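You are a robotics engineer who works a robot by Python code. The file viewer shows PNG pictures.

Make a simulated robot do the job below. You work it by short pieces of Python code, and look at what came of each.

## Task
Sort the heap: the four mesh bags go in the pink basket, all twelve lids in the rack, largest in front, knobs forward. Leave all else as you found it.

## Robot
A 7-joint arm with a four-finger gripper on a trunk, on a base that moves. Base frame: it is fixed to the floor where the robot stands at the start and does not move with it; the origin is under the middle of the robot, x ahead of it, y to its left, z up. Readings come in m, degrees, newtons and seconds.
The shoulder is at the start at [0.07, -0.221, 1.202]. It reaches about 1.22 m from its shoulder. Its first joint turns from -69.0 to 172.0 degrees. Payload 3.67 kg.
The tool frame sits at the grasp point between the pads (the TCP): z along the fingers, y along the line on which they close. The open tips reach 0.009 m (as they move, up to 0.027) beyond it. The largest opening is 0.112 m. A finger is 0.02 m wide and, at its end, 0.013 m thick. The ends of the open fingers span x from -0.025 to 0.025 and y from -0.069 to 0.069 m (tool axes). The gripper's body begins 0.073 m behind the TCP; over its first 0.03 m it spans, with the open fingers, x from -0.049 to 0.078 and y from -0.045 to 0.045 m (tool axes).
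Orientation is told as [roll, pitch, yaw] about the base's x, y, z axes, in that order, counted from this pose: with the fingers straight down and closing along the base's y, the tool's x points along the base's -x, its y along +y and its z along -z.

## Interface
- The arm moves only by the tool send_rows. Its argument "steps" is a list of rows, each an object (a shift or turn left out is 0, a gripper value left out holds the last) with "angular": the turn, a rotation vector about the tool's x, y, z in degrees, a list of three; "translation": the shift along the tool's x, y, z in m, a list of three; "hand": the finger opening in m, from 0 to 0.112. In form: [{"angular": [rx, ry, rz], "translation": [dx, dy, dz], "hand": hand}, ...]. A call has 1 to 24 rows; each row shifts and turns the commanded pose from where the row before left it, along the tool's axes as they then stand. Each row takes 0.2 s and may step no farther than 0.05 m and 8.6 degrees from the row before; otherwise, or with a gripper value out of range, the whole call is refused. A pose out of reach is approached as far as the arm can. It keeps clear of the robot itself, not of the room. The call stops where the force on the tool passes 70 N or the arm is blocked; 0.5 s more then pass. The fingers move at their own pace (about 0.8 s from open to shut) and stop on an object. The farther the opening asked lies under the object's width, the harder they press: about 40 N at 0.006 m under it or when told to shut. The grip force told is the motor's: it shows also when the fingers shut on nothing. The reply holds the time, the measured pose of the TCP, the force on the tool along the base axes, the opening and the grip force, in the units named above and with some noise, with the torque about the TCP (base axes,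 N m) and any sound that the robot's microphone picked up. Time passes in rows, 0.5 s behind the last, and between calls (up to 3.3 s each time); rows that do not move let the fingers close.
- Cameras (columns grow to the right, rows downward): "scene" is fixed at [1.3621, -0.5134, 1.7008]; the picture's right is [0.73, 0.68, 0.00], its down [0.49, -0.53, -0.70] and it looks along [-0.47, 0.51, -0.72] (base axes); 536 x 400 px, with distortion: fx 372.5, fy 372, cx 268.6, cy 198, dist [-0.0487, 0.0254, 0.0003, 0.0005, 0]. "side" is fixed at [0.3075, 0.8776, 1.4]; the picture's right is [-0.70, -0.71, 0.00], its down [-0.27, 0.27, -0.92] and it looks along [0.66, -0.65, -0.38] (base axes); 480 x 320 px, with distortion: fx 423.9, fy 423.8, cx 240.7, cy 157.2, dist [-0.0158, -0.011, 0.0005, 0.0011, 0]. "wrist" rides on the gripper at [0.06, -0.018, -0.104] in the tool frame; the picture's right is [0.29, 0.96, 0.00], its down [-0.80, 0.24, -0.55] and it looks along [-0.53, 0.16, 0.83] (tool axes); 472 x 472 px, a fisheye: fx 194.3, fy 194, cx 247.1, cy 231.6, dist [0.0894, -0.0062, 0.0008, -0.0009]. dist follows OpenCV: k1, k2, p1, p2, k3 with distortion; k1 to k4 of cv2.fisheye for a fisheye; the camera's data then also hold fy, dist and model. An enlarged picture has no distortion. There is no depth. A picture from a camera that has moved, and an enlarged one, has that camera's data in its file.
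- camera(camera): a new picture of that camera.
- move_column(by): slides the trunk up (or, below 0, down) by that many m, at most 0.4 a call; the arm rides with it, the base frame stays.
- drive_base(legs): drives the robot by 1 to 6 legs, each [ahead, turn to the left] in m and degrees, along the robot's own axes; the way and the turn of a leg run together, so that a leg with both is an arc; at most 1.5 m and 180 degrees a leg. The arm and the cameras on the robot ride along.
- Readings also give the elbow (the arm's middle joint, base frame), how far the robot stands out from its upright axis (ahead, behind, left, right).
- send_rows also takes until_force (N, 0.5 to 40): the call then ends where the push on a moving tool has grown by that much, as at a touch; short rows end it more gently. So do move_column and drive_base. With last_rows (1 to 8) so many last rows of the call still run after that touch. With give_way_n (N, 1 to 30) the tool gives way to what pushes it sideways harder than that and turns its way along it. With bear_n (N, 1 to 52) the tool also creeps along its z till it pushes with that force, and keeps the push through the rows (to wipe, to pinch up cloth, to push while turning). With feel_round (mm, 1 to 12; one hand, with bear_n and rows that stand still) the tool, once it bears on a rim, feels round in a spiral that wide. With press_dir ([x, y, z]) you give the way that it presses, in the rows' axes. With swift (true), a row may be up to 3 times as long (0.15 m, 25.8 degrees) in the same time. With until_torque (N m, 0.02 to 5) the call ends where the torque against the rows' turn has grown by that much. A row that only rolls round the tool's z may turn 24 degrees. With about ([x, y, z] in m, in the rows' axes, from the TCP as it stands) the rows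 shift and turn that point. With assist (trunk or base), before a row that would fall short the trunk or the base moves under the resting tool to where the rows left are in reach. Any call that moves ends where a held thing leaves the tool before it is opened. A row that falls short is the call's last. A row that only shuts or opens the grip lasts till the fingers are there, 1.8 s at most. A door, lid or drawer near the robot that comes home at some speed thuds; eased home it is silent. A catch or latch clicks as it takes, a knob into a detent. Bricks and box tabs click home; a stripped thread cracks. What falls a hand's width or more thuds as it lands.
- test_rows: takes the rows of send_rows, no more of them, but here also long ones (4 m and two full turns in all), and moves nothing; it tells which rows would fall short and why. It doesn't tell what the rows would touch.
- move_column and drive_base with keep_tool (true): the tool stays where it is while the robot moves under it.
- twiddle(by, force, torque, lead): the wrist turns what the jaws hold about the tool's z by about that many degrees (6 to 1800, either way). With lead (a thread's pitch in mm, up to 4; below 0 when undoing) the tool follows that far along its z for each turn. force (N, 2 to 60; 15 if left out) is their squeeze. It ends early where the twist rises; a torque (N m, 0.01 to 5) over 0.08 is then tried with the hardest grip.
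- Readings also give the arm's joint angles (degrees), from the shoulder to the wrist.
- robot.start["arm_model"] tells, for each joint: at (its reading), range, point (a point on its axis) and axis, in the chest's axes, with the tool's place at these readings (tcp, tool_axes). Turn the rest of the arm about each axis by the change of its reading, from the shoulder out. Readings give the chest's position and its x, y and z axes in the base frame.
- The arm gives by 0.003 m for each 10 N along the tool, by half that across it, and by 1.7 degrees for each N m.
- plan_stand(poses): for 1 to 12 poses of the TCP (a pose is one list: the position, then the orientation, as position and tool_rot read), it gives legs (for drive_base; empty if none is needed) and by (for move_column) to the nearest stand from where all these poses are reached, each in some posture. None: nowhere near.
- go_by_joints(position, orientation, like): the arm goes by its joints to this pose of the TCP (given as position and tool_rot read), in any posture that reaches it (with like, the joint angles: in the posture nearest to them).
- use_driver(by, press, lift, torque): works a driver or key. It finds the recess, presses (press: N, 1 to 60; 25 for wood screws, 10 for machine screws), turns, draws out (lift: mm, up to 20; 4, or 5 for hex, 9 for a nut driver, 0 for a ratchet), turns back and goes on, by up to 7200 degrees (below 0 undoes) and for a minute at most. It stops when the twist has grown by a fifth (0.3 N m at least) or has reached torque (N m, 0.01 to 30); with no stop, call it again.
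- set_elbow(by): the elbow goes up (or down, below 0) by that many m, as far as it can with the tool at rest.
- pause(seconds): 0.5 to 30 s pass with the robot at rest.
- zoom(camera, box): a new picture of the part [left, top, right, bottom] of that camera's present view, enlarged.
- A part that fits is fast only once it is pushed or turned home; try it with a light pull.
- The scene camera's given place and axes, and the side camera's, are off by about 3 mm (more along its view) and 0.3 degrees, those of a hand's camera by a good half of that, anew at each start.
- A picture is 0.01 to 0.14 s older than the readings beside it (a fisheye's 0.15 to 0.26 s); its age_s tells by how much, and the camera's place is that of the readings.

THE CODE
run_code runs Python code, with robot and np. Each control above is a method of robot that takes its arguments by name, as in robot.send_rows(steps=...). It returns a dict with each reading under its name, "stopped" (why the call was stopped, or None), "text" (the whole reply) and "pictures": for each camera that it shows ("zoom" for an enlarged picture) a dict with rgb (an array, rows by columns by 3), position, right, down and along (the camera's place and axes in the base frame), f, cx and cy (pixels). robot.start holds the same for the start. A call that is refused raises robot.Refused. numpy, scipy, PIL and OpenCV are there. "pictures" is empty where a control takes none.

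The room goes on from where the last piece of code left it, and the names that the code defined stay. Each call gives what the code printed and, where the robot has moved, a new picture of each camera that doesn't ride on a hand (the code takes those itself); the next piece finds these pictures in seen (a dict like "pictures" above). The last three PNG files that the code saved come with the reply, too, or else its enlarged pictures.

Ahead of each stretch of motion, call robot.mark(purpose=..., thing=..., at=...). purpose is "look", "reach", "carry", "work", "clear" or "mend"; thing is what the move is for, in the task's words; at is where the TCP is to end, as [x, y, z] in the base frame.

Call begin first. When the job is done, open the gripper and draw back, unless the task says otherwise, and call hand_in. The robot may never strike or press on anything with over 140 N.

Request:
begin()

```text
The code runs in /workdir/runs/start0.
t: 0.0
position: [0.5862, -0.3581, 1.1202]
tool_rot: [0.0, -0.1, 0.2]
force: [0.3, -0.2, 0.8]
moment: [0.0, 0.0, 0.0]
gripper_width: 0.112
gripper_force: 0.1
joint angles: [165.0, 18.5, -5.5, 121.7, -24.1, -43.4, 7.5]
elbow: [0.2341, -0.3898, 1.6675]
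trunk travel left (down, up): [-0.65, 0.19]
robot x, y, heading: [-0.0029, 0.0017, 0.2]
stands out: [0.646, 0.28, 0.3, 0.466]
chest position: [-0.0005, -0.0005, 1.2028]
chest axes: [[1.0, 0.0, -0.0001], [0.0, 1.0, 0.0004], [0.0001, -0.0004, 1.0]]
at 0 s; pictures: scene, side
```

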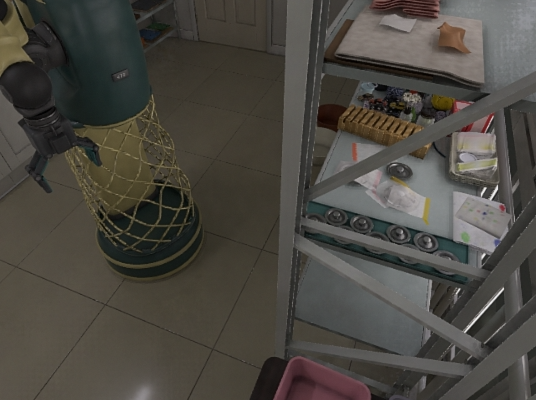

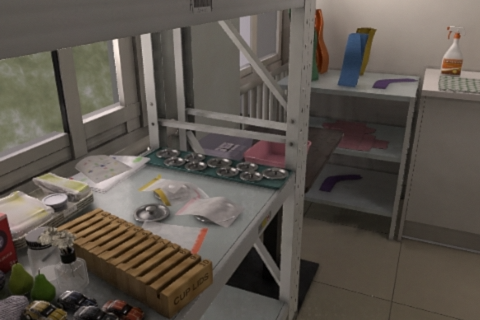

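```python
print(robot.start.keys())
print(robot.start['arm_model'])
for k,v in robot.start['pictures'].items():
    print(k,{a:b for a,b in v.items() if a!='rgb'})
from PIL import Image
def save(p,name,scale=1):
    im=Image.fromarray(p['rgb'] if isinstance(p,dict) else p)
    if scale!=1: im=im.resize((int(im.width*scale),int(im.height*scale)),Image.LANCZOS)
    im.save(name)
z=robot.zoom(camera='scene',box=[290,90,536,290]); print(z['text']); 
p=z['pictures']['zoom']; print(p['rgb'].shape,{a:b for a,b in p.items() if a!='rgb'})
save(p,'a.png',2)
z=robot.zoom(camera='side',box=[0,120,320,320]);save(z['pictures']['zoom'],'b.png',2)
w=robot.camera(camera='wrist');save(w['pictures']['wrist'],'c.png',2)
```

```text
dict_keys(['stopped', 'text', 't', 'position', 'tool_rot', 'force', 'moment', 'gripper_width', 'gripper_force', 'joint angles', 'elbow', 'trunk travel left (down, up)', 'robot x, y, heading', 'stands out', 'chest position', 'chest axes', 'pictures', 'arm_model'])
{'at': [165.02, 18.53, -5.48, 121.74, -24.13, -43.41, 7.46], 'range': [[-66.0, 170.0], [-23.0, 147.0], [-147.0, 147.0], [2.0, 144.0], [-164.0, 164.0], [-115.0, 115.0], [-172.0, 172.0]], 'point': [[0.0698, -0.1357, 0.0001], [0.0698, -0.221, 0.0002], [0.1081, -0.2705, 0.1431], [0.2321, -0.3894, 0.4661], [0.3629, -0.3872, 0.3776], [0.5856, -0.3578, 0.1407], [0.5856, -0.3579, 0.0857]], 'axis': [[0.0, -1.0, 0.0004], [0.966, -0.0001, -0.2584], [0.245, -0.3175, 0.9161], [0.174, 0.9439, 0.2806], [0.6822, 0.0899, -0.7256], [0.1315, -0.9913, 0.0009], [0.0014, -0.0007, -1.0]], 'slides': [False, False, False, False, False, False, False], 'tcp': [0.5859, -0.358, -0.0808], 'tool_axes': [[-1.0, -0.0017, -0.0014], [-0.0017, 1.0, -0.0007], [0.0014, -0.0007, -1.0]]}
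scene {'position': array([ 1.3621, -0.5134,  1.7008]), 'right': array([0.7327, 0.6805, 0.    ]), 'down': array([ 0.4885, -0.5259, -0.6963]), 'along': array([-0.4738,  0.5102, -0.7178]), 'f': 372.5, 'cx': 268.6, 'cy': 198.0, 'fy': 372.0, 'dist': array([-0.0487,  0.0254,  0.0003,  0.0005,  0.    ]), 'model': 'radial', 'age_s': 0.091}
wrist {'position': array([ 0.5257, -0.3781,  1.2244]), 'right': array([-2.909e-01,  9.567e-01,  2.000e-04]), 'down': array([0.7956, 0.2418, 0.5555]), 'along': array([ 0.5314,  0.1617, -0.8315]), 'f': 194.3, 'cx': 247.1, 'cy': 231.6, 'fy': 194.0, 'dist': array([ 0.0894, -0.0062,  0.0008, -0.0009]), 'model': 'fisheye', 'age_s': 0.192}
side {'position': array([0.3075, 0.8776, 1.4   ]), 'right': array([-0.7013, -0.7128,  0.    ]), 'down': array([-0.2722,  0.2679, -0.9242]), 'along': array([ 0.6588, -0.6482, -0.3819]), 'f': 423.9, 'cx': 240.7, 'cy': 157.2, 'fy': 423.8, 'dist': array([-0.0158, -0.011 ,  0.0005,  0.0011,  0.    ]), 'model': 'radial', 'age_s': 0.103}
1.94 times; it has an f, cx and cy of its own
(396, 536, 3) {'position': array([ 1.3621, -0.5134,  1.7008]), 'right': array([0.7327, 0.6805, 0.    ]), 'down': array([ 0.4885, -0.5259, -0.6963]), 'along': array([-0.4738,  0.5102, -0.7178]), 'f': 721.4, 'cx': -10.5, 'cy': 213.7, 'age_s': 0.091}
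at 0 s; pictures: a.png, b.png, c.png
```

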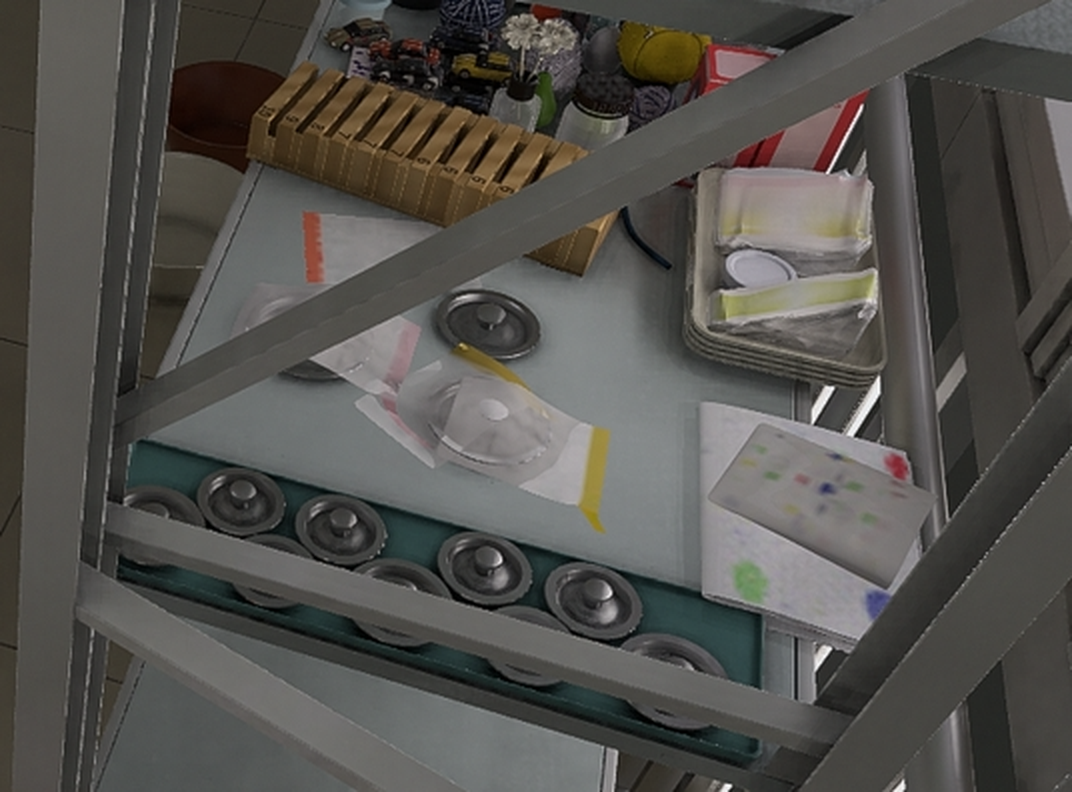

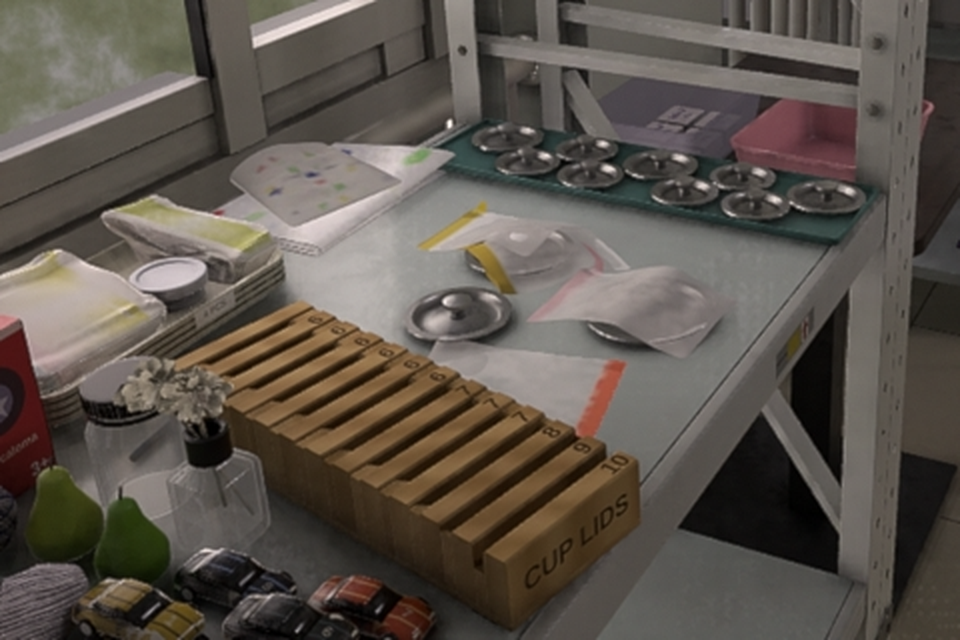

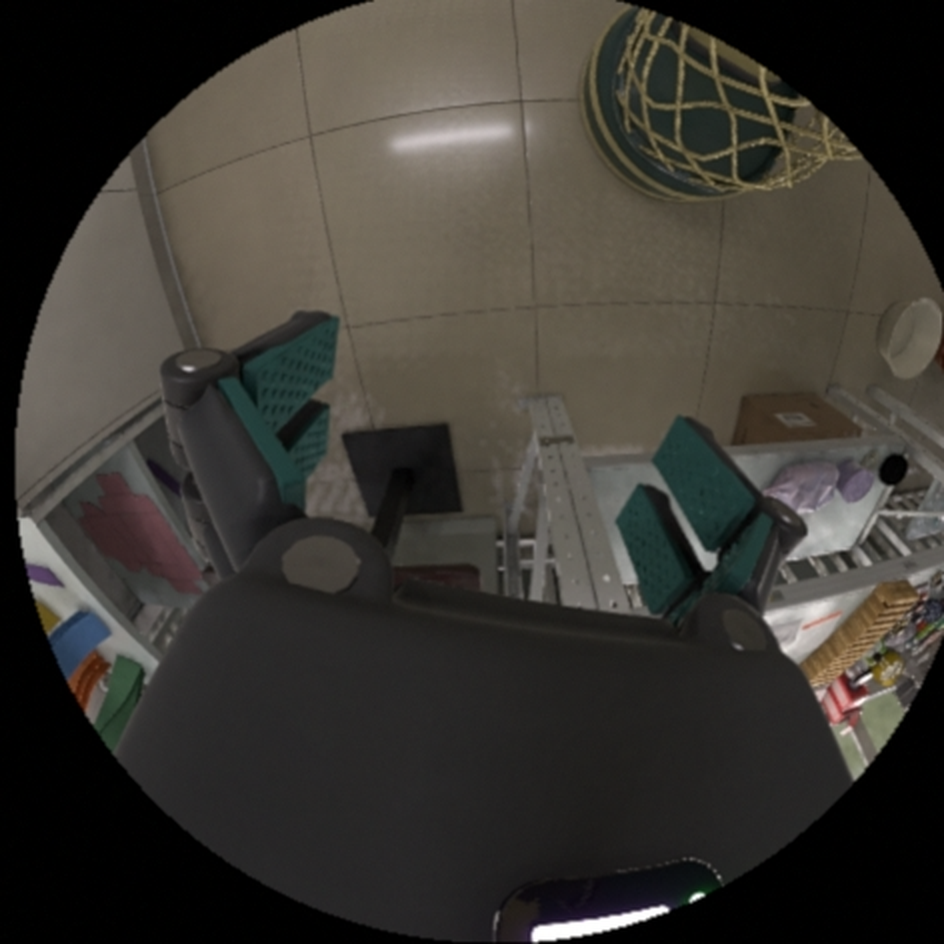

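```python
import cv2
from scipy.spatial.transform import Rotation as Rot
def ray(p,u,v):
    if 'dist' in p and p.get('model')=='fisheye':
        K=np.array([[p['f'],0,p['cx']],[0,p['fy'],p['cy']],[0,0,1]])
        x=(u-p['cx'])/p['f']; y=(v-p['cy'])/p['fy']; td=np.hypot(x,y); k=p['dist']; th=td
        for _ in range(30):
            f=th*(1+k[0]*th**2+k[1]*th**4+k[2]*th**6+k[3]*th**8)-td
            th-=f/(1+3*k[0]*th**2+5*k[1]*th**4+7*k[2]*th**6+9*k[3]*th**8)
        s=np.sin(th)/max(td,1e-9)
        d=np.array(p['right'])*x*s+np.array(p['down'])*y*s+np.array(p['along'])*np.cos(th)
        return np.array(p['position']),d/np.linalg.norm(d)
    if 'dist' in p:
        K=np.array([[p['f'],0,p['cx']],[0,p['fy'],p['cy']],[0,0,1]])
        x,y=cv2.undistortPoints(np.array([[[u,v]]],float),K,np.array(p['dist']))[0,0]
    else:
        x=(u-p['cx'])/p['f']; y=(v-p['cy'])/p['f']
    d=np.array(p['right'])*x+np.array(p['down'])*y+np.array(p['along'])
    return np.array(p['position']),d/np.linalg.norm(d)
def proj(p,X):
    X=np.atleast_2d(np.array(X,float))-p['position']
    c=np.stack([X@p['right'],X@p['down'],X@p['along']],1)
    if p.get('model')=='fisheye':
        r=np.hypot(c[:,0],c[:,1]); th=np.arctan2(r,c[:,2]);k=p['dist']
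        td=th*(1+k[0]*th**2+k[1]*th**4+k[2]*th**6+k[3]*th**8)
        return np.stack([p['cx']+p['f']*td*c[:,0]/np.maximum(r,1e-9),p['cy']+p['fy']*td*c[:,1]/np.maximum(r,1e-9)],1)
    x=c[:,0]/c[:,2];y=c[:,1]/c[:,2]
    if 'dist' in p:
        k1,k2,p1,p2,k3=p['dist'];r2=x*x+y*y;s=1+k1*r2+k2*r2*r2+k3*r2**3
        x,y=x*s+2*p1*x*y+p2*(r2+2*x*x),y*s+p1*(r2+2*y*y)+2*p2*x*y
    return np.stack([p['cx']+p['f']*x,p['cy']+p.get('fy',p['f'])*y],1)
def onz(p,u,v,z):
    o,d=ray(p,u,v); return o+d*(z-o[2])/d[2]
def tri(*obs):
    A=np.zeros((3,3));b=np.zeros(3);R=[]
    for p,u,v in obs:
        o,d=ray(p,u,v);M=np.eye(3)-np.outer(d,d);A+=M;b+=M@o;R.append((o,M))
    X=np.linalg.solve(A,b)
    return X,[round(float(np.linalg.norm(M@(X-o))),4) for o,M in R]
def zoom(cam,box,name=None,s=2):
    p=robot.zoom(camera=cam,box=box)['pictures']['zoom']
    if name: save(p,name,s)
    return p
np.set_printoptions(precision=4,suppress=True,linewidth=150)
S0=robot.start['pictures']['scene'];D0=robot.start['pictures']['side']
zs1=zoom('scene',[330,100,440,180],'a.png')
zd1=zoom('side',[55,205,225,320],'b.png')
zd2=zoom('side',[130,140,250,220],'c.png')
```

```text
at 0 s; pictures: a.png, b.png, c.png
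```

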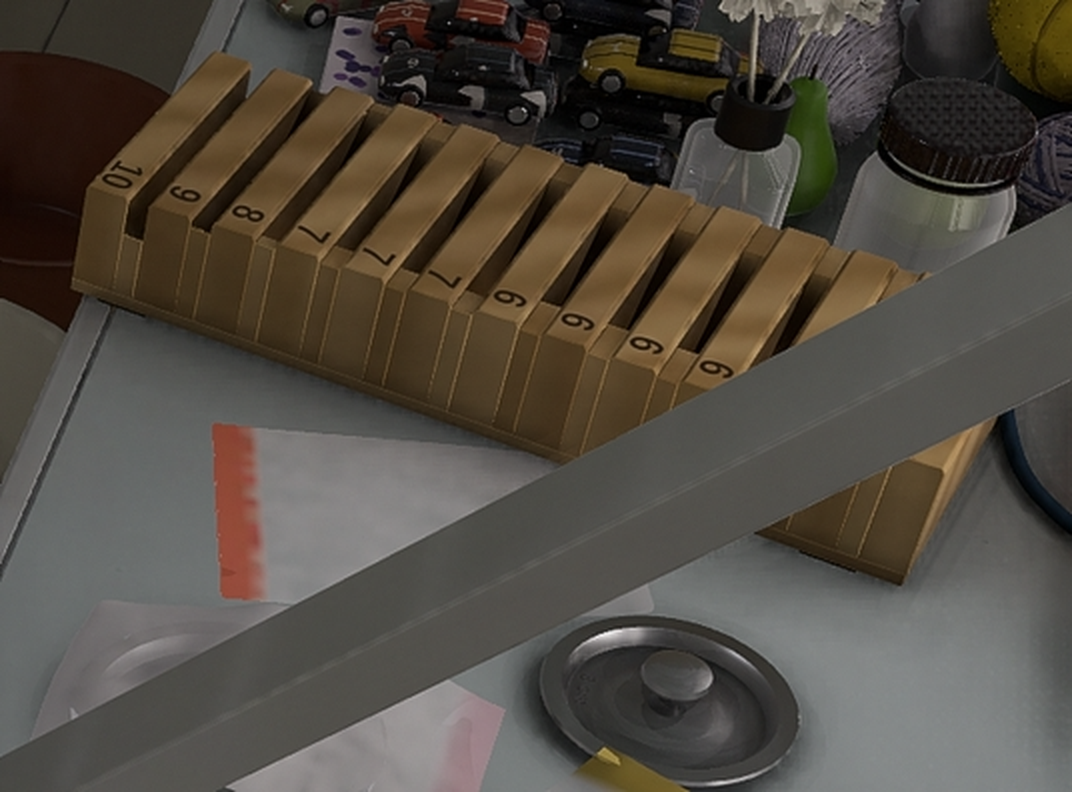

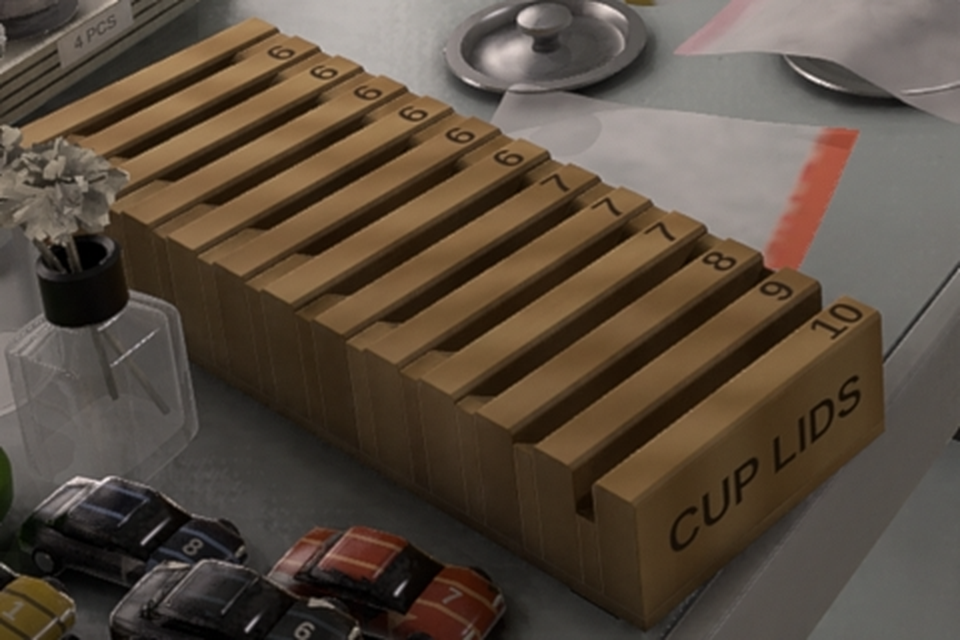

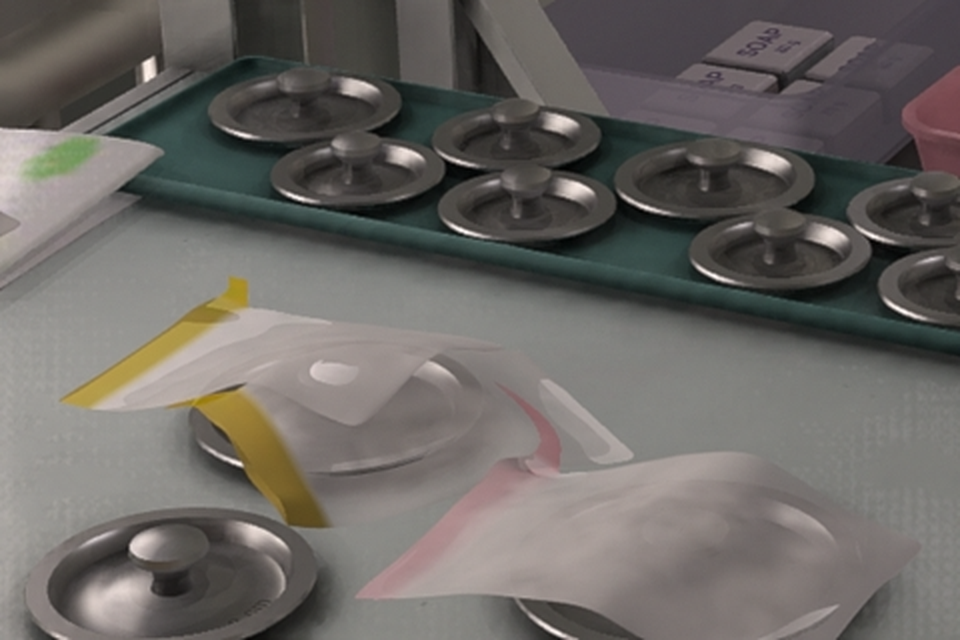

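```python
def h(p,u,v,s=2): return (p,(u+0.5)/s-0.5,(v+0.5)/s-0.5)
print('rack front bottom R',tri(h(zs1,72,288),h(zd1,884,428)))
print('rack front top R',tri(h(zs1,88,188),h(zd1,880,312)))
print('rack front top L',tri(h(zs1,216,52),h(zd1,638,500)))
print('orange',tri(h(zs1,222,598),h(zd1,858,129)))
print('knob',tri(h(zs1,677,672),h(zd2,169,544)))
print('10',tri(h(zs1,120,175),h(zd1,836,320)))
print('9',tri(h(zs1,184,194),h(zd1,775,291)))
print('8',tri(h(zs1,248,213),h(zd1,718,262)))
for a,b in [((314,235),(660,232)),((378,255),(607,207)),((444,278),(555,183)),((510,298),(508,159)),((578,321),(458,135)),((647,345),(412,114)),((716,369),(367,92))]:
    print(tri(h(zs1,*a),h(zd1,*b)))
zs2=zoom('scene',[290,195,390,270],'a.png')
zs3=zoom('scene',[375,210,475,285],'b.png')
zd3=zoom('side',[200,130,320,210],'c.png')
```

```text
rack front bottom R (array([0.7793, 0.4834, 0.9048]), [0.0004, 0.0004])
rack front top R (array([0.7796, 0.4831, 0.9497]), [0.0005, 0.0005])
rack front top L (array([0.7619, 0.5903, 0.951 ]), [0.0011, 0.0011])
orange (array([0.9235, 0.371 , 0.9037]), [0.0008, 0.0008])
knob (array([1.0633, 0.4238, 0.9192]), [0.0001, 0.0001])
10 (array([0.7845, 0.4968, 0.9511]), [0.0007, 0.0007])
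9 (array([0.8093, 0.5015, 0.9517]), [0.0005, 0.0005])
8 (array([0.834 , 0.5058, 0.9526]), [0.0002, 0.0002])
(array([0.8599, 0.5096, 0.9532]), [0.0004, 0.0004])
(array([0.884 , 0.5141, 0.9536]), [0.0003, 0.0003])
(array([0.9088, 0.5182, 0.9534]), [0.0003, 0.0003])
(array([0.9327, 0.5221, 0.9541]), [0.0002, 0.0002])
(array([0.9577, 0.5263, 0.9543]), [0.0, 0.0])
(array([0.9824, 0.5303, 0.954 ]), [0.0002, 0.0002])
(array([1.007 , 0.5342, 0.954 ]), [0.0001, 0.0001])
at 0 s; pictures: a.png, b.png, c.png
```

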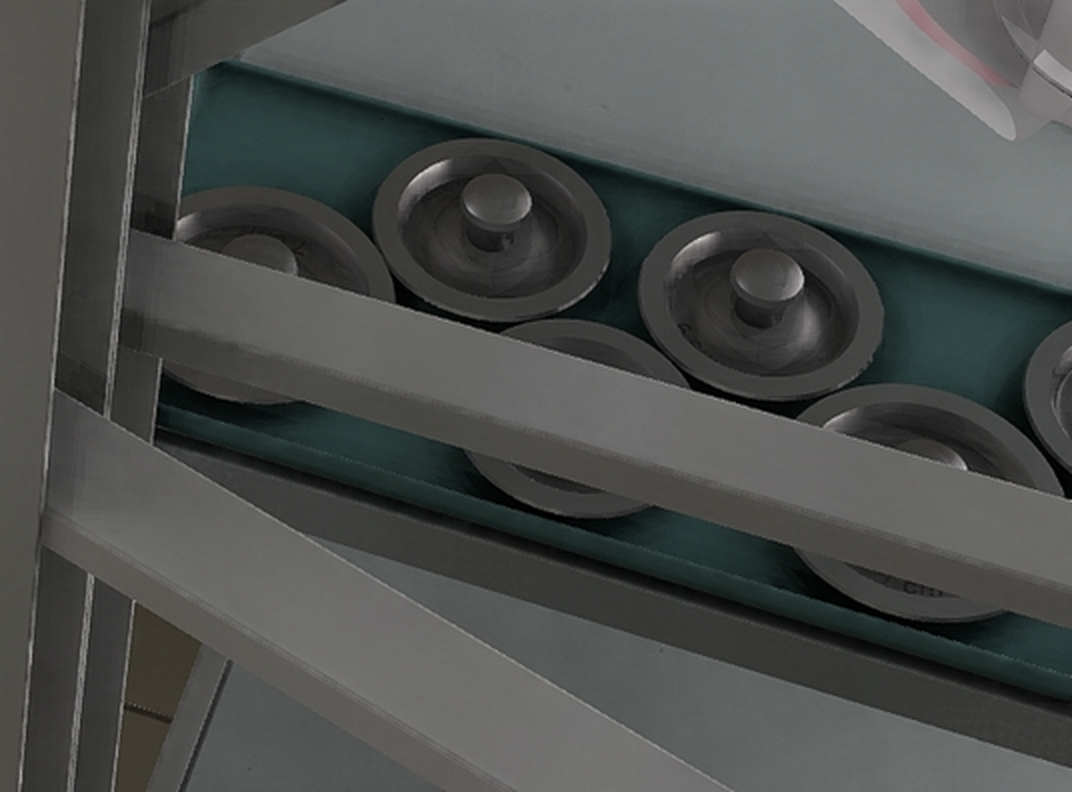

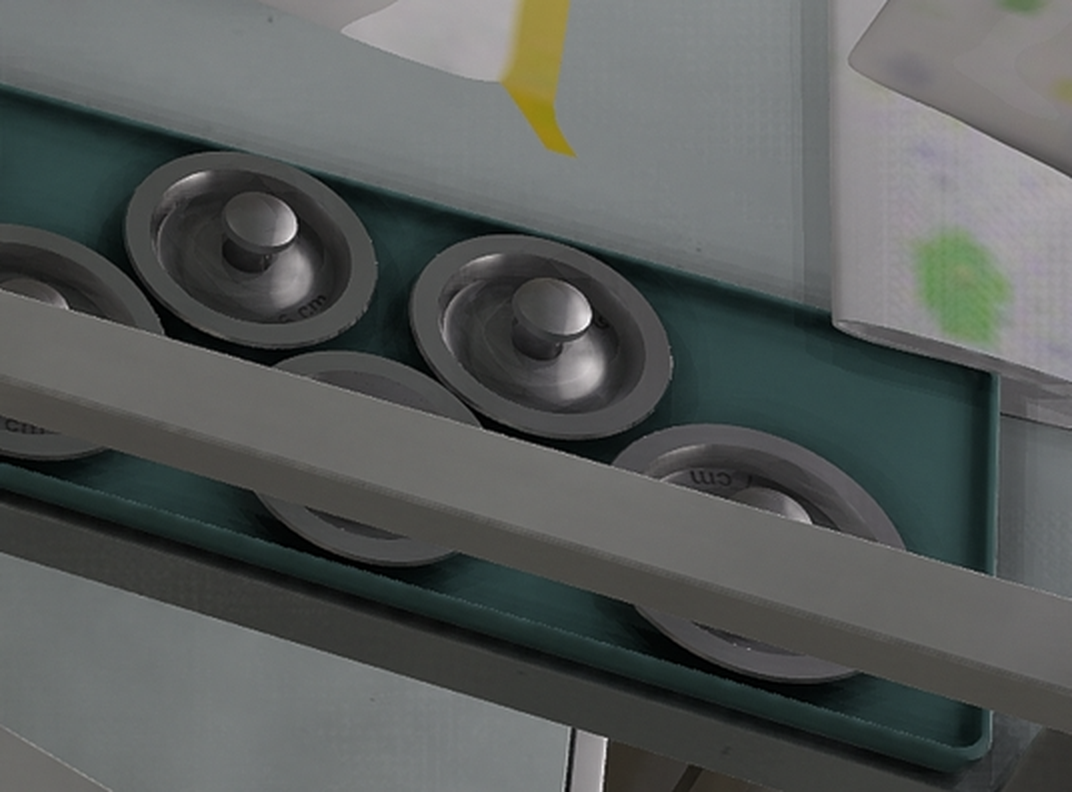

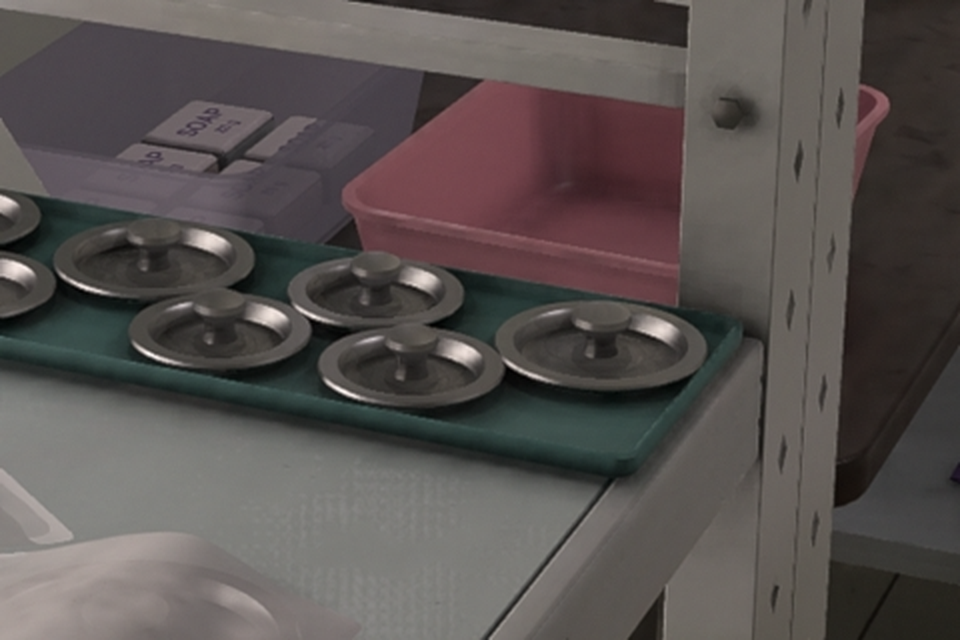

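```python
from PIL import ImageDraw
def ortho(ps,z,x0,x1,y0,y1,res=0.001,name=None,grid=0.1):
    # picture: up = +x, left = +y
    xs=np.arange(x1,x0,-res);ys=np.arange(y1,y0,-res)
    Y,X=np.meshgrid(ys,xs);P=np.stack([X.ravel(),Y.ravel(),np.full(X.size,z)],1)
    out=np.zeros(X.shape+(3,),np.uint8)
    for p in ps:
        uv=proj(p,P).astype(np.float32)
        u=uv[:,0].reshape(X.shape);v=uv[:,1].reshape(X.shape)
        im=cv2.remap(p['rgb'],u,v,cv2.INTER_CUBIC)
        H,W=p['rgb'].shape[:2]
        m=(u>=0)&(u<W-1)&(v>=0)&(v<H-1)&(((P-p['position'])@p['along']).reshape(X.shape)>-0.05*(p.get('model')=='fisheye'))
        out[m]=im[m]
    im=Image.fromarray(out);d=ImageDraw.Draw(im)
    if grid:
        for x in np.arange(np.ceil(x0/grid)*grid,x1,grid):
            d.line([(0,(x1-x)/res),(im.width,(x1-x)/res)],fill=(0,255,255));d.text((2,(x1-x)/res),'%.2f'%x,fill=(255,255,0))
        for y in np.arange(np.ceil(y0/grid)*grid,y1,grid):
            d.line([((y1-y)/res,0),((y1-y)/res,im.height)],fill=(0,255,255));d.text(((y1-y)/res+2,2),'%.2f'%y,fill=(255,255,0))
    if name: im.save(name)
    return im
zsA=zoom('scene',[290,90,536,290]);zdA=zoom('side',[0,120,320,320])
ortho([S0,zsA,zs1,zs2,zs3],0.905,0.6,1.5,-0.1,0.9,name='a.png')
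ortho([D0,zdA,zd1,zd2,zd3],0.905,0.6,1.5,-0.1,0.9,name='b.png')
zs4=zoom('scene',[230,280,430,400],'c.png')
```

```text
at 0 s; pictures: a.png, b.png, c.png
```

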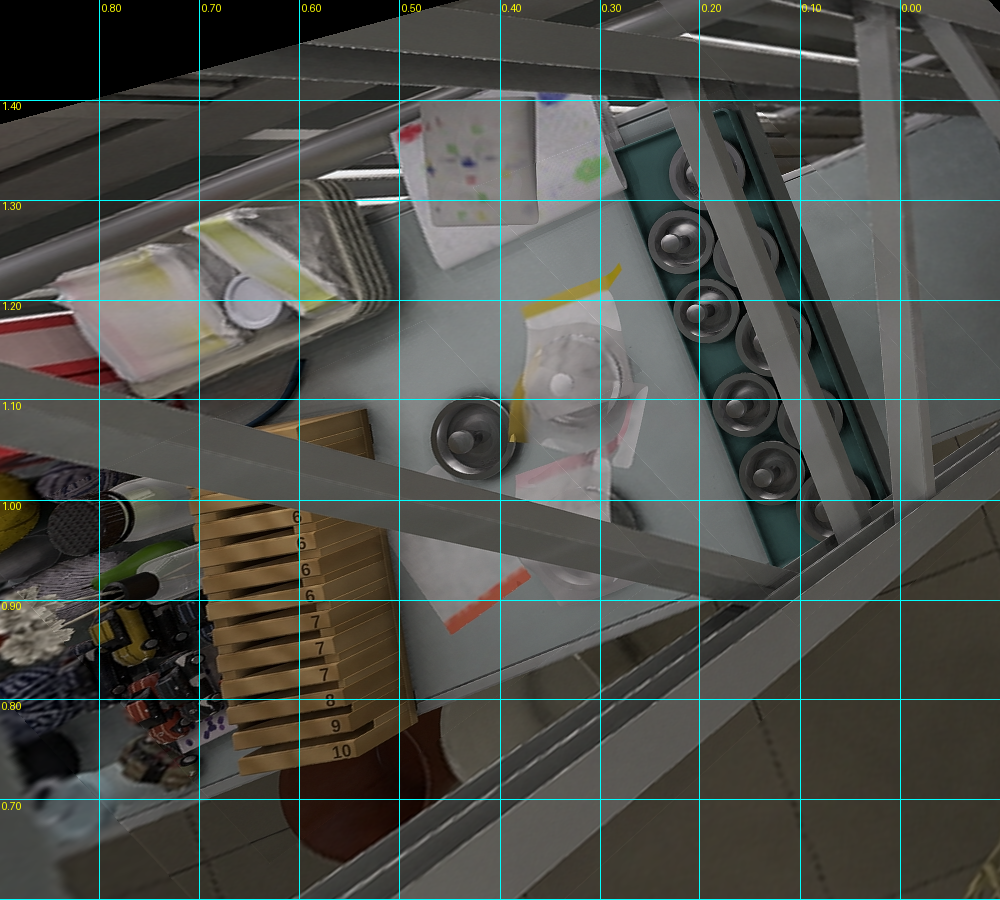

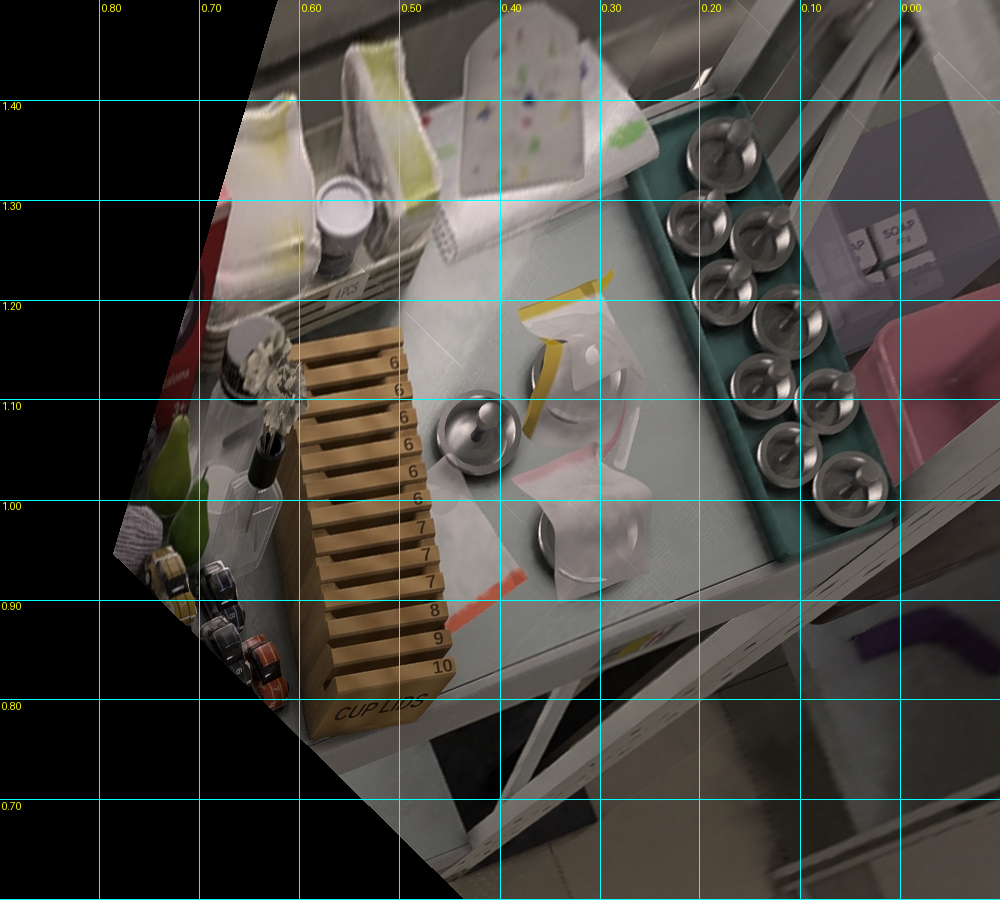

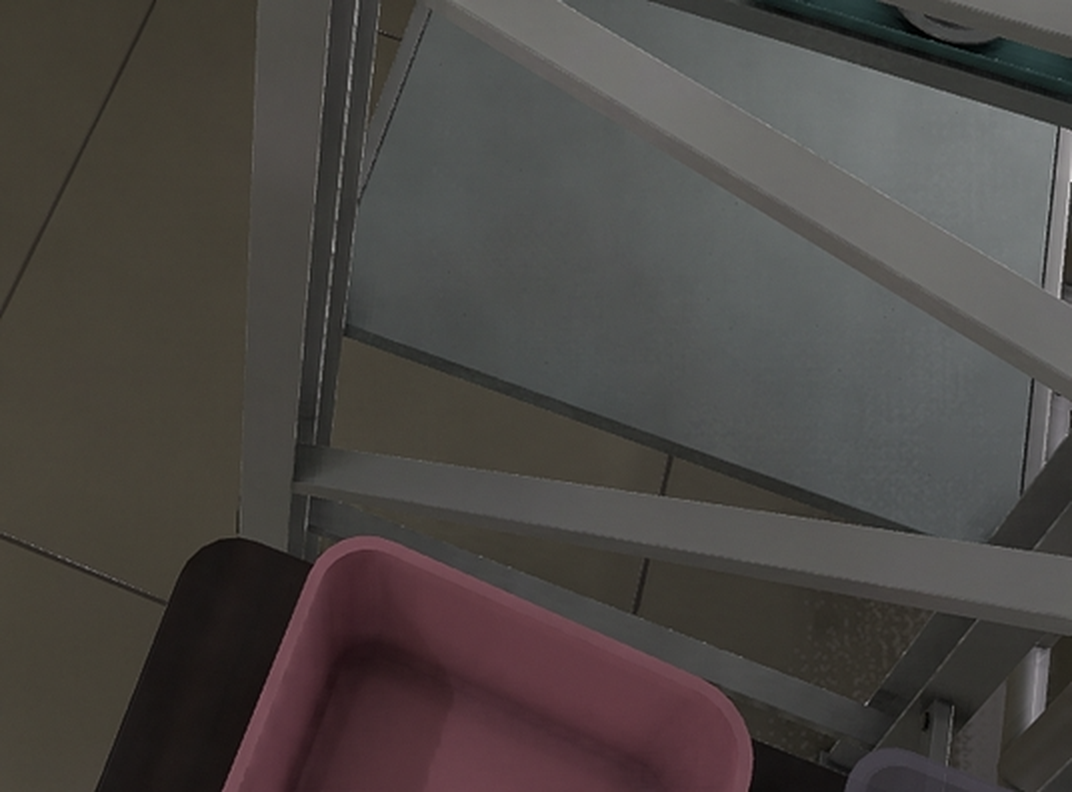

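```python
print('basket back corner',tri(h(zs4,738,712),h(zd3,348,195)))
zd5=zoom('side',[0,0,330,220],'a.png')
zs5=zoom('scene',[270,0,536,200],'b.png')
zs6=zoom('scene',[0,0,300,300],'c.png')
```

```text
basket back corner (array([ 1.3454, -0.1613,  0.8043]), [0.0024, 0.0024])
at 0 s; pictures: a.png, b.png, c.png
```

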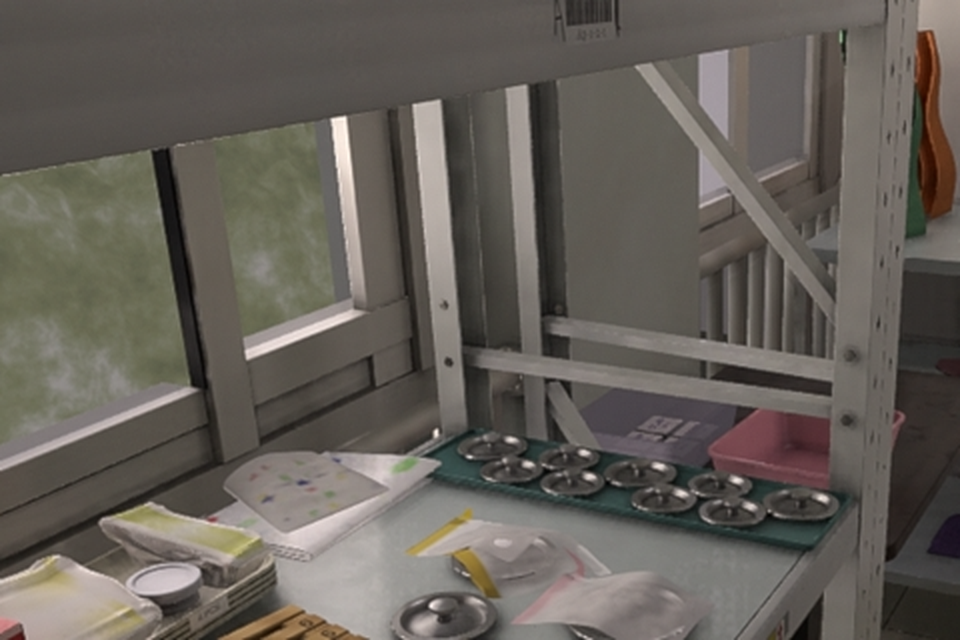

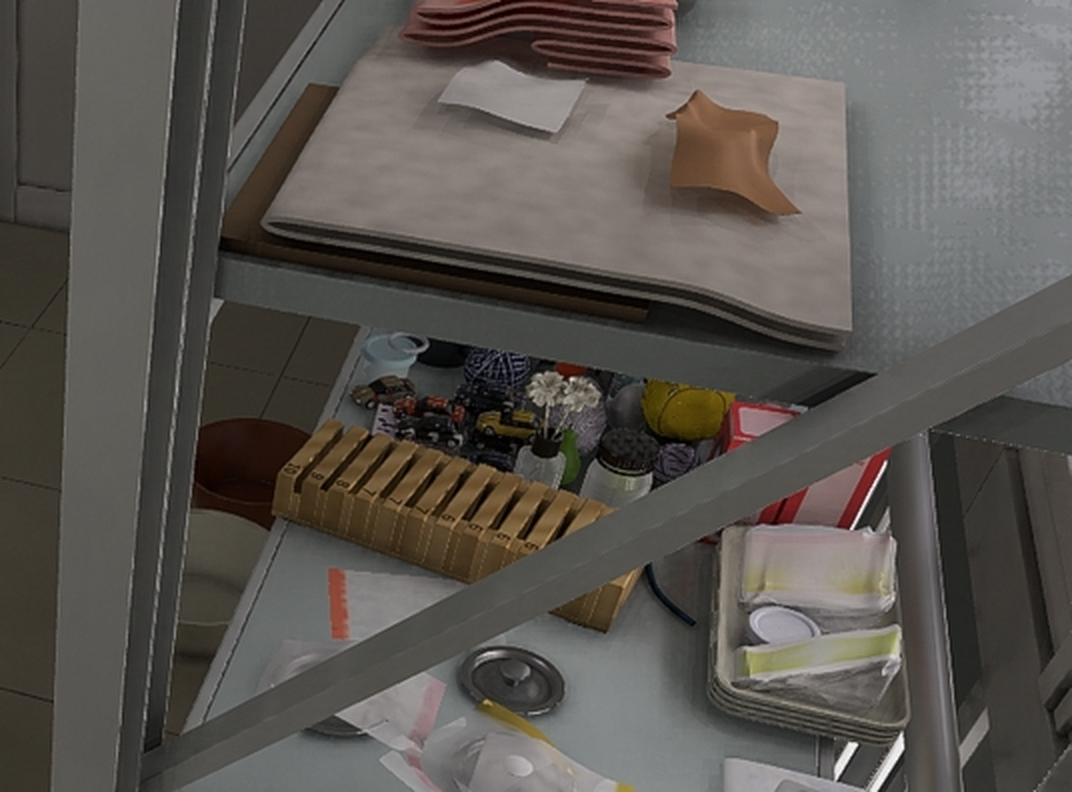

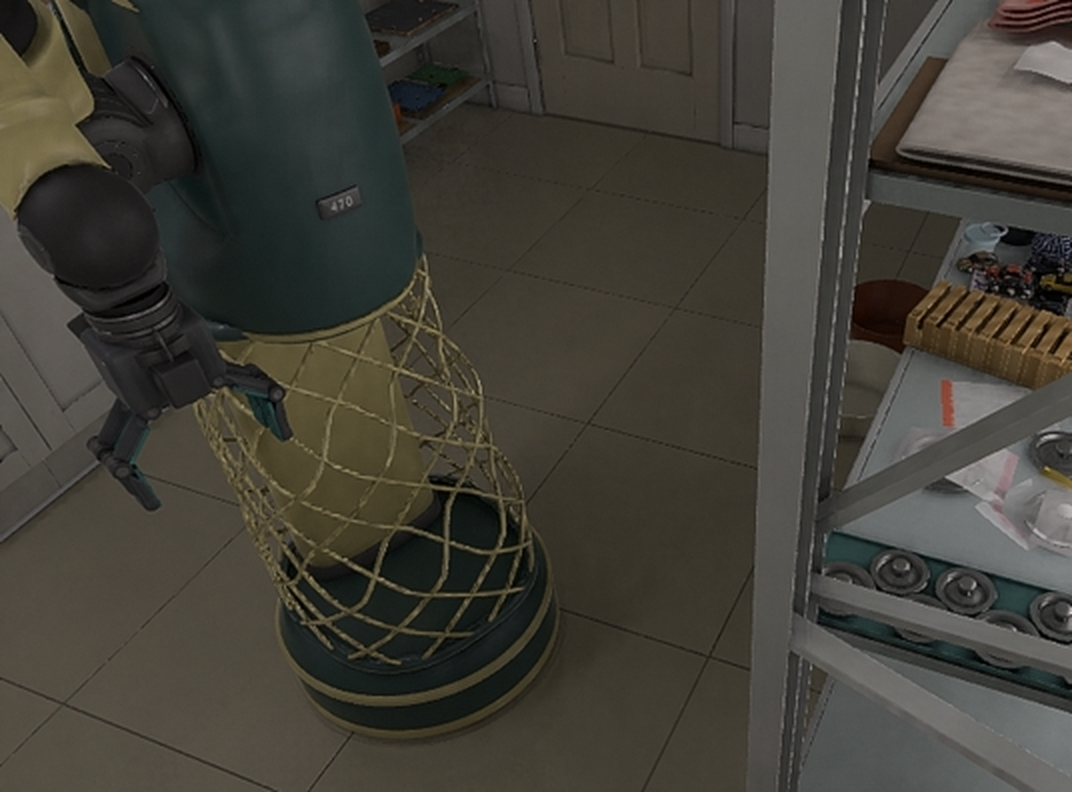

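```python
a=onz(*h(zd3,490,636),0.903); b=onz(*h(zd3,612,480),0.903); c=onz(*h(zd1,545,638),0.903); 
print(a,b,c)
a2=onz(*h(zs1,0,580),0.903);b2=onz(*h(zs1,235,5),0.903);print(a2,b2,np.degrees(np.arctan2(a2[0]-b2[0],b2[1]-a2[1])), np.degrees(np.arctan2(b[0]-b2[0],b2[1]-b[1])))
TH=np.radians(21.3)
U=np.array([np.cos(TH),np.sin(TH),0]);V=np.array([-np.sin(TH),np.cos(TH),0]);Z=np.array([0,0,1.])
def uvz(X): X=np.array(X);return np.array([X@U,X@V,X[2]])
def W(u,v,z): return U*u+V*v+Z*z
def onplane(p,u,v,n,d0):
    o,d=ray(p,u,v); return o+d*(d0-o@n)/(d@n)
print('edge',uvz(a),uvz(b),uvz(a2),uvz(b2))
e=onz(*h(zd3,762,345),0.903);print('outer edge corner',uvz(e))
uf=uvz(e)[0]
for q in [(0,176),(400,105),(845,27),(886,22)]: print('beam under',uvz(onplane(*h(zd5,*q),U,uf)))
vp=uvz(e)[1]
for q in [(831,480),(858,490),(846,40),(886,30),(470,347),(470,367),(832,397),(832,417),(440,430),(466,425),(640,68),(835,325)]: print('side plane',q,uvz(onplane(*h(zd5,*q),V,vp)))
for q in [(858,560),(868,560),(884,560)]: print('post front',uvz(onplane(*h(zd5,*q),U,uf-0.01)))
for q in [(220,250),(216,298),(840,350)]: print('upper board',uvz(onplane(*h(zs5,*q),V,vp)))
zb=0.804
for q in [(738,712),(345,545),(230,790),(752,790)]: print('basket',uvz(onz(*h(zs4,*q),zb)))
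for q in [(345,195),(490,82),(888,98),(680,265)]: print('basket side',uvz(onz(*h(zd3,*q),zb)))
ortho([D0,zd5,zd3],zb,0.8,1.7,-0.8,0.2,name='a.png');ortho([S0,zs4],zb,0.8,1.7,-0.8,0.2,name='b.png')
```

```text
[0.9001 0.2265 0.903 ] [0.9418 0.1237 0.903 ] [0.7801 0.6124 0.903 ]
[0.8607 0.3266 0.903 ] [0.7092 0.6983 0.903 ] 22.17931481271362 22.037378683864496
edge [ 0.9209 -0.116   0.903 ] [ 0.9224 -0.2269  0.903 ] [ 0.9206 -0.0083  0.903 ] [0.9144 0.3929 0.903 ]
outer edge corner [ 0.9096 -0.3475  0.903 ]
beam under [0.9096 0.483  1.3456]
beam under [0.9096 0.3112 1.3465]
beam under [ 0.9096 -0.2385  1.3486]
beam under [ 0.9096 -0.3495  1.3473]
side plane (831, 480) [ 0.9396 -0.3475  0.9233]
side plane (858, 490) [ 0.9117 -0.3475  0.9176]
side plane (846, 40) [ 0.9434 -0.3475  1.3322]
side plane (886, 30) [ 0.9087 -0.3475  1.3411]
side plane (470, 347) [ 1.3538 -0.3475  1.0067]
side plane (470, 367) [ 1.3558 -0.3475  0.9837]
side plane (832, 397) [ 0.9422 -0.3475  1.0092]
side plane (832, 417) [ 0.9413 -0.3475  0.9889]
side plane (440, 430) [ 1.4032 -0.3475  0.9025]
side plane (466, 425) [ 1.3671 -0.3475  0.9142]
side plane (640, 68) [ 1.1411 -0.3475  1.3027]
side plane (835, 325) [ 0.9423 -0.3475  1.0804]
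post front [ 0.8996 -0.3188  0.8572]
post front [ 0.8996 -0.3546  0.8404]
post front [ 0.8996 -0.4168  0.8112]
upper board [ 0.9405 -0.3475  1.3982]
upper board [ 0.9411 -0.3475  1.3749]
upper board [ 1.2024 -0.3475  1.4017]
basket [ 1.1926 -0.6399  0.804 ]
basket [ 1.0157 -0.6353  0.804 ]
basket [ 1.0035 -0.7468  0.804 ]
basket [ 1.2037 -0.6675  0.804 ]
basket side [ 1.1992 -0.6395  0.804 ]
basket side [ 1.1938 -0.8102  0.804 ]
basket side [ 1.0022 -0.8705  0.804 ]
basket side [ 1.0294 -0.6247  0.804 ]
at 0 s; pictures: a.png, b.png
```

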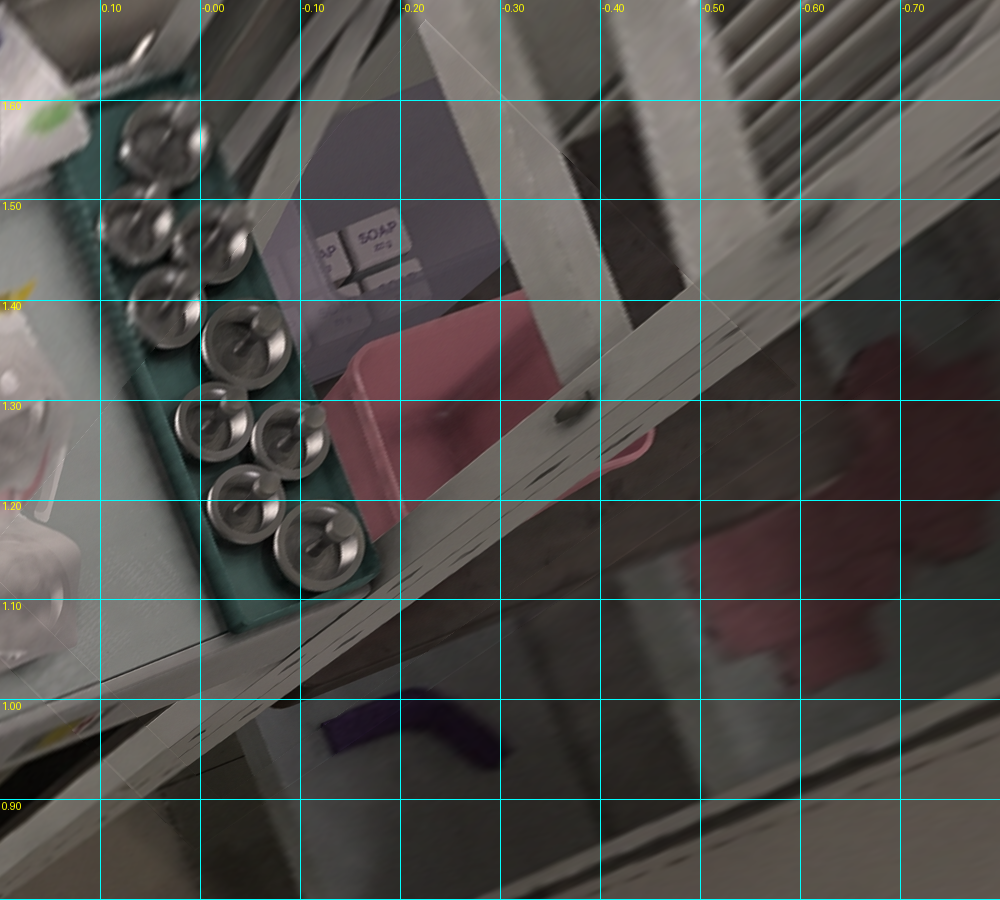

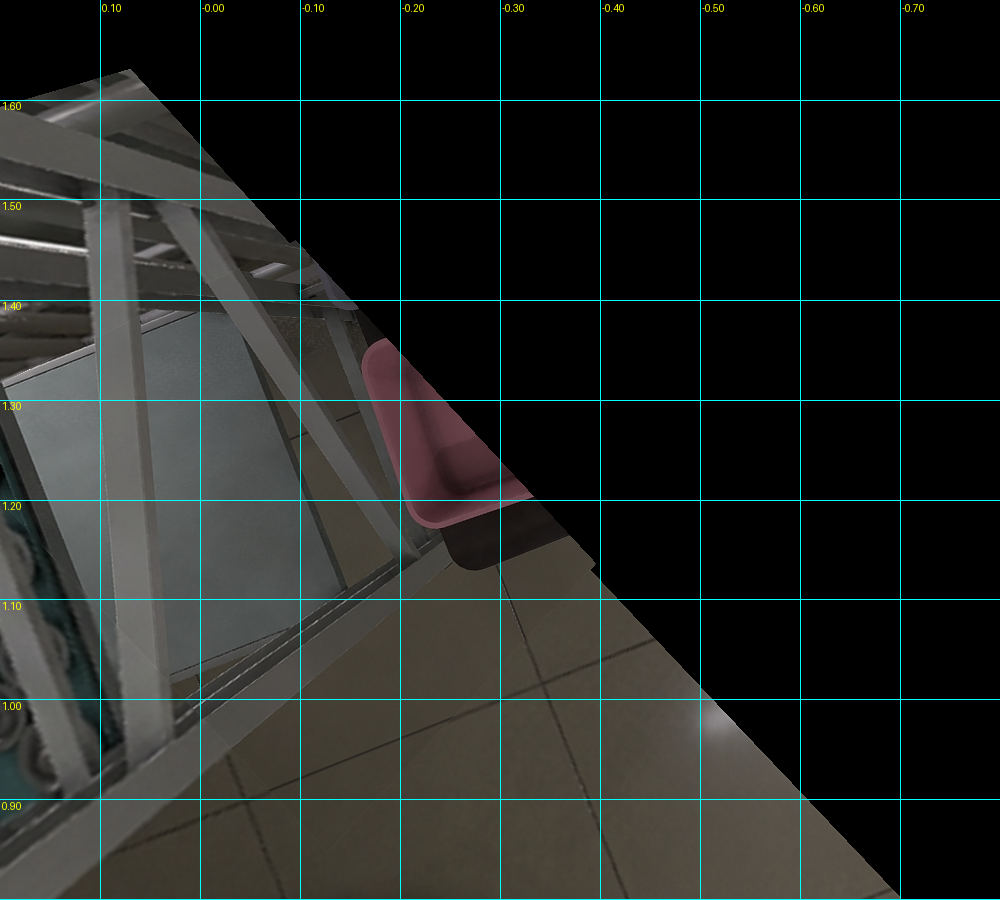

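```python
TH=np.radians(22.0)
U=np.array([np.cos(TH),np.sin(TH),0]);V=np.array([-np.sin(TH),np.cos(TH),0])
zl1=zoom('side',[125,190,180,227],'a.png',2)
zl2=zoom('scene',[370,150,430,195],'b.png',2)
zr1=zoom('side',[140,255,220,320],'c.png',2)
print(zl1['f'],zl2['f'],zr1['f'])
```

```text
3660.0 3238.7 2069.7
at 0 s; pictures: a.png, b.png, c.png
```

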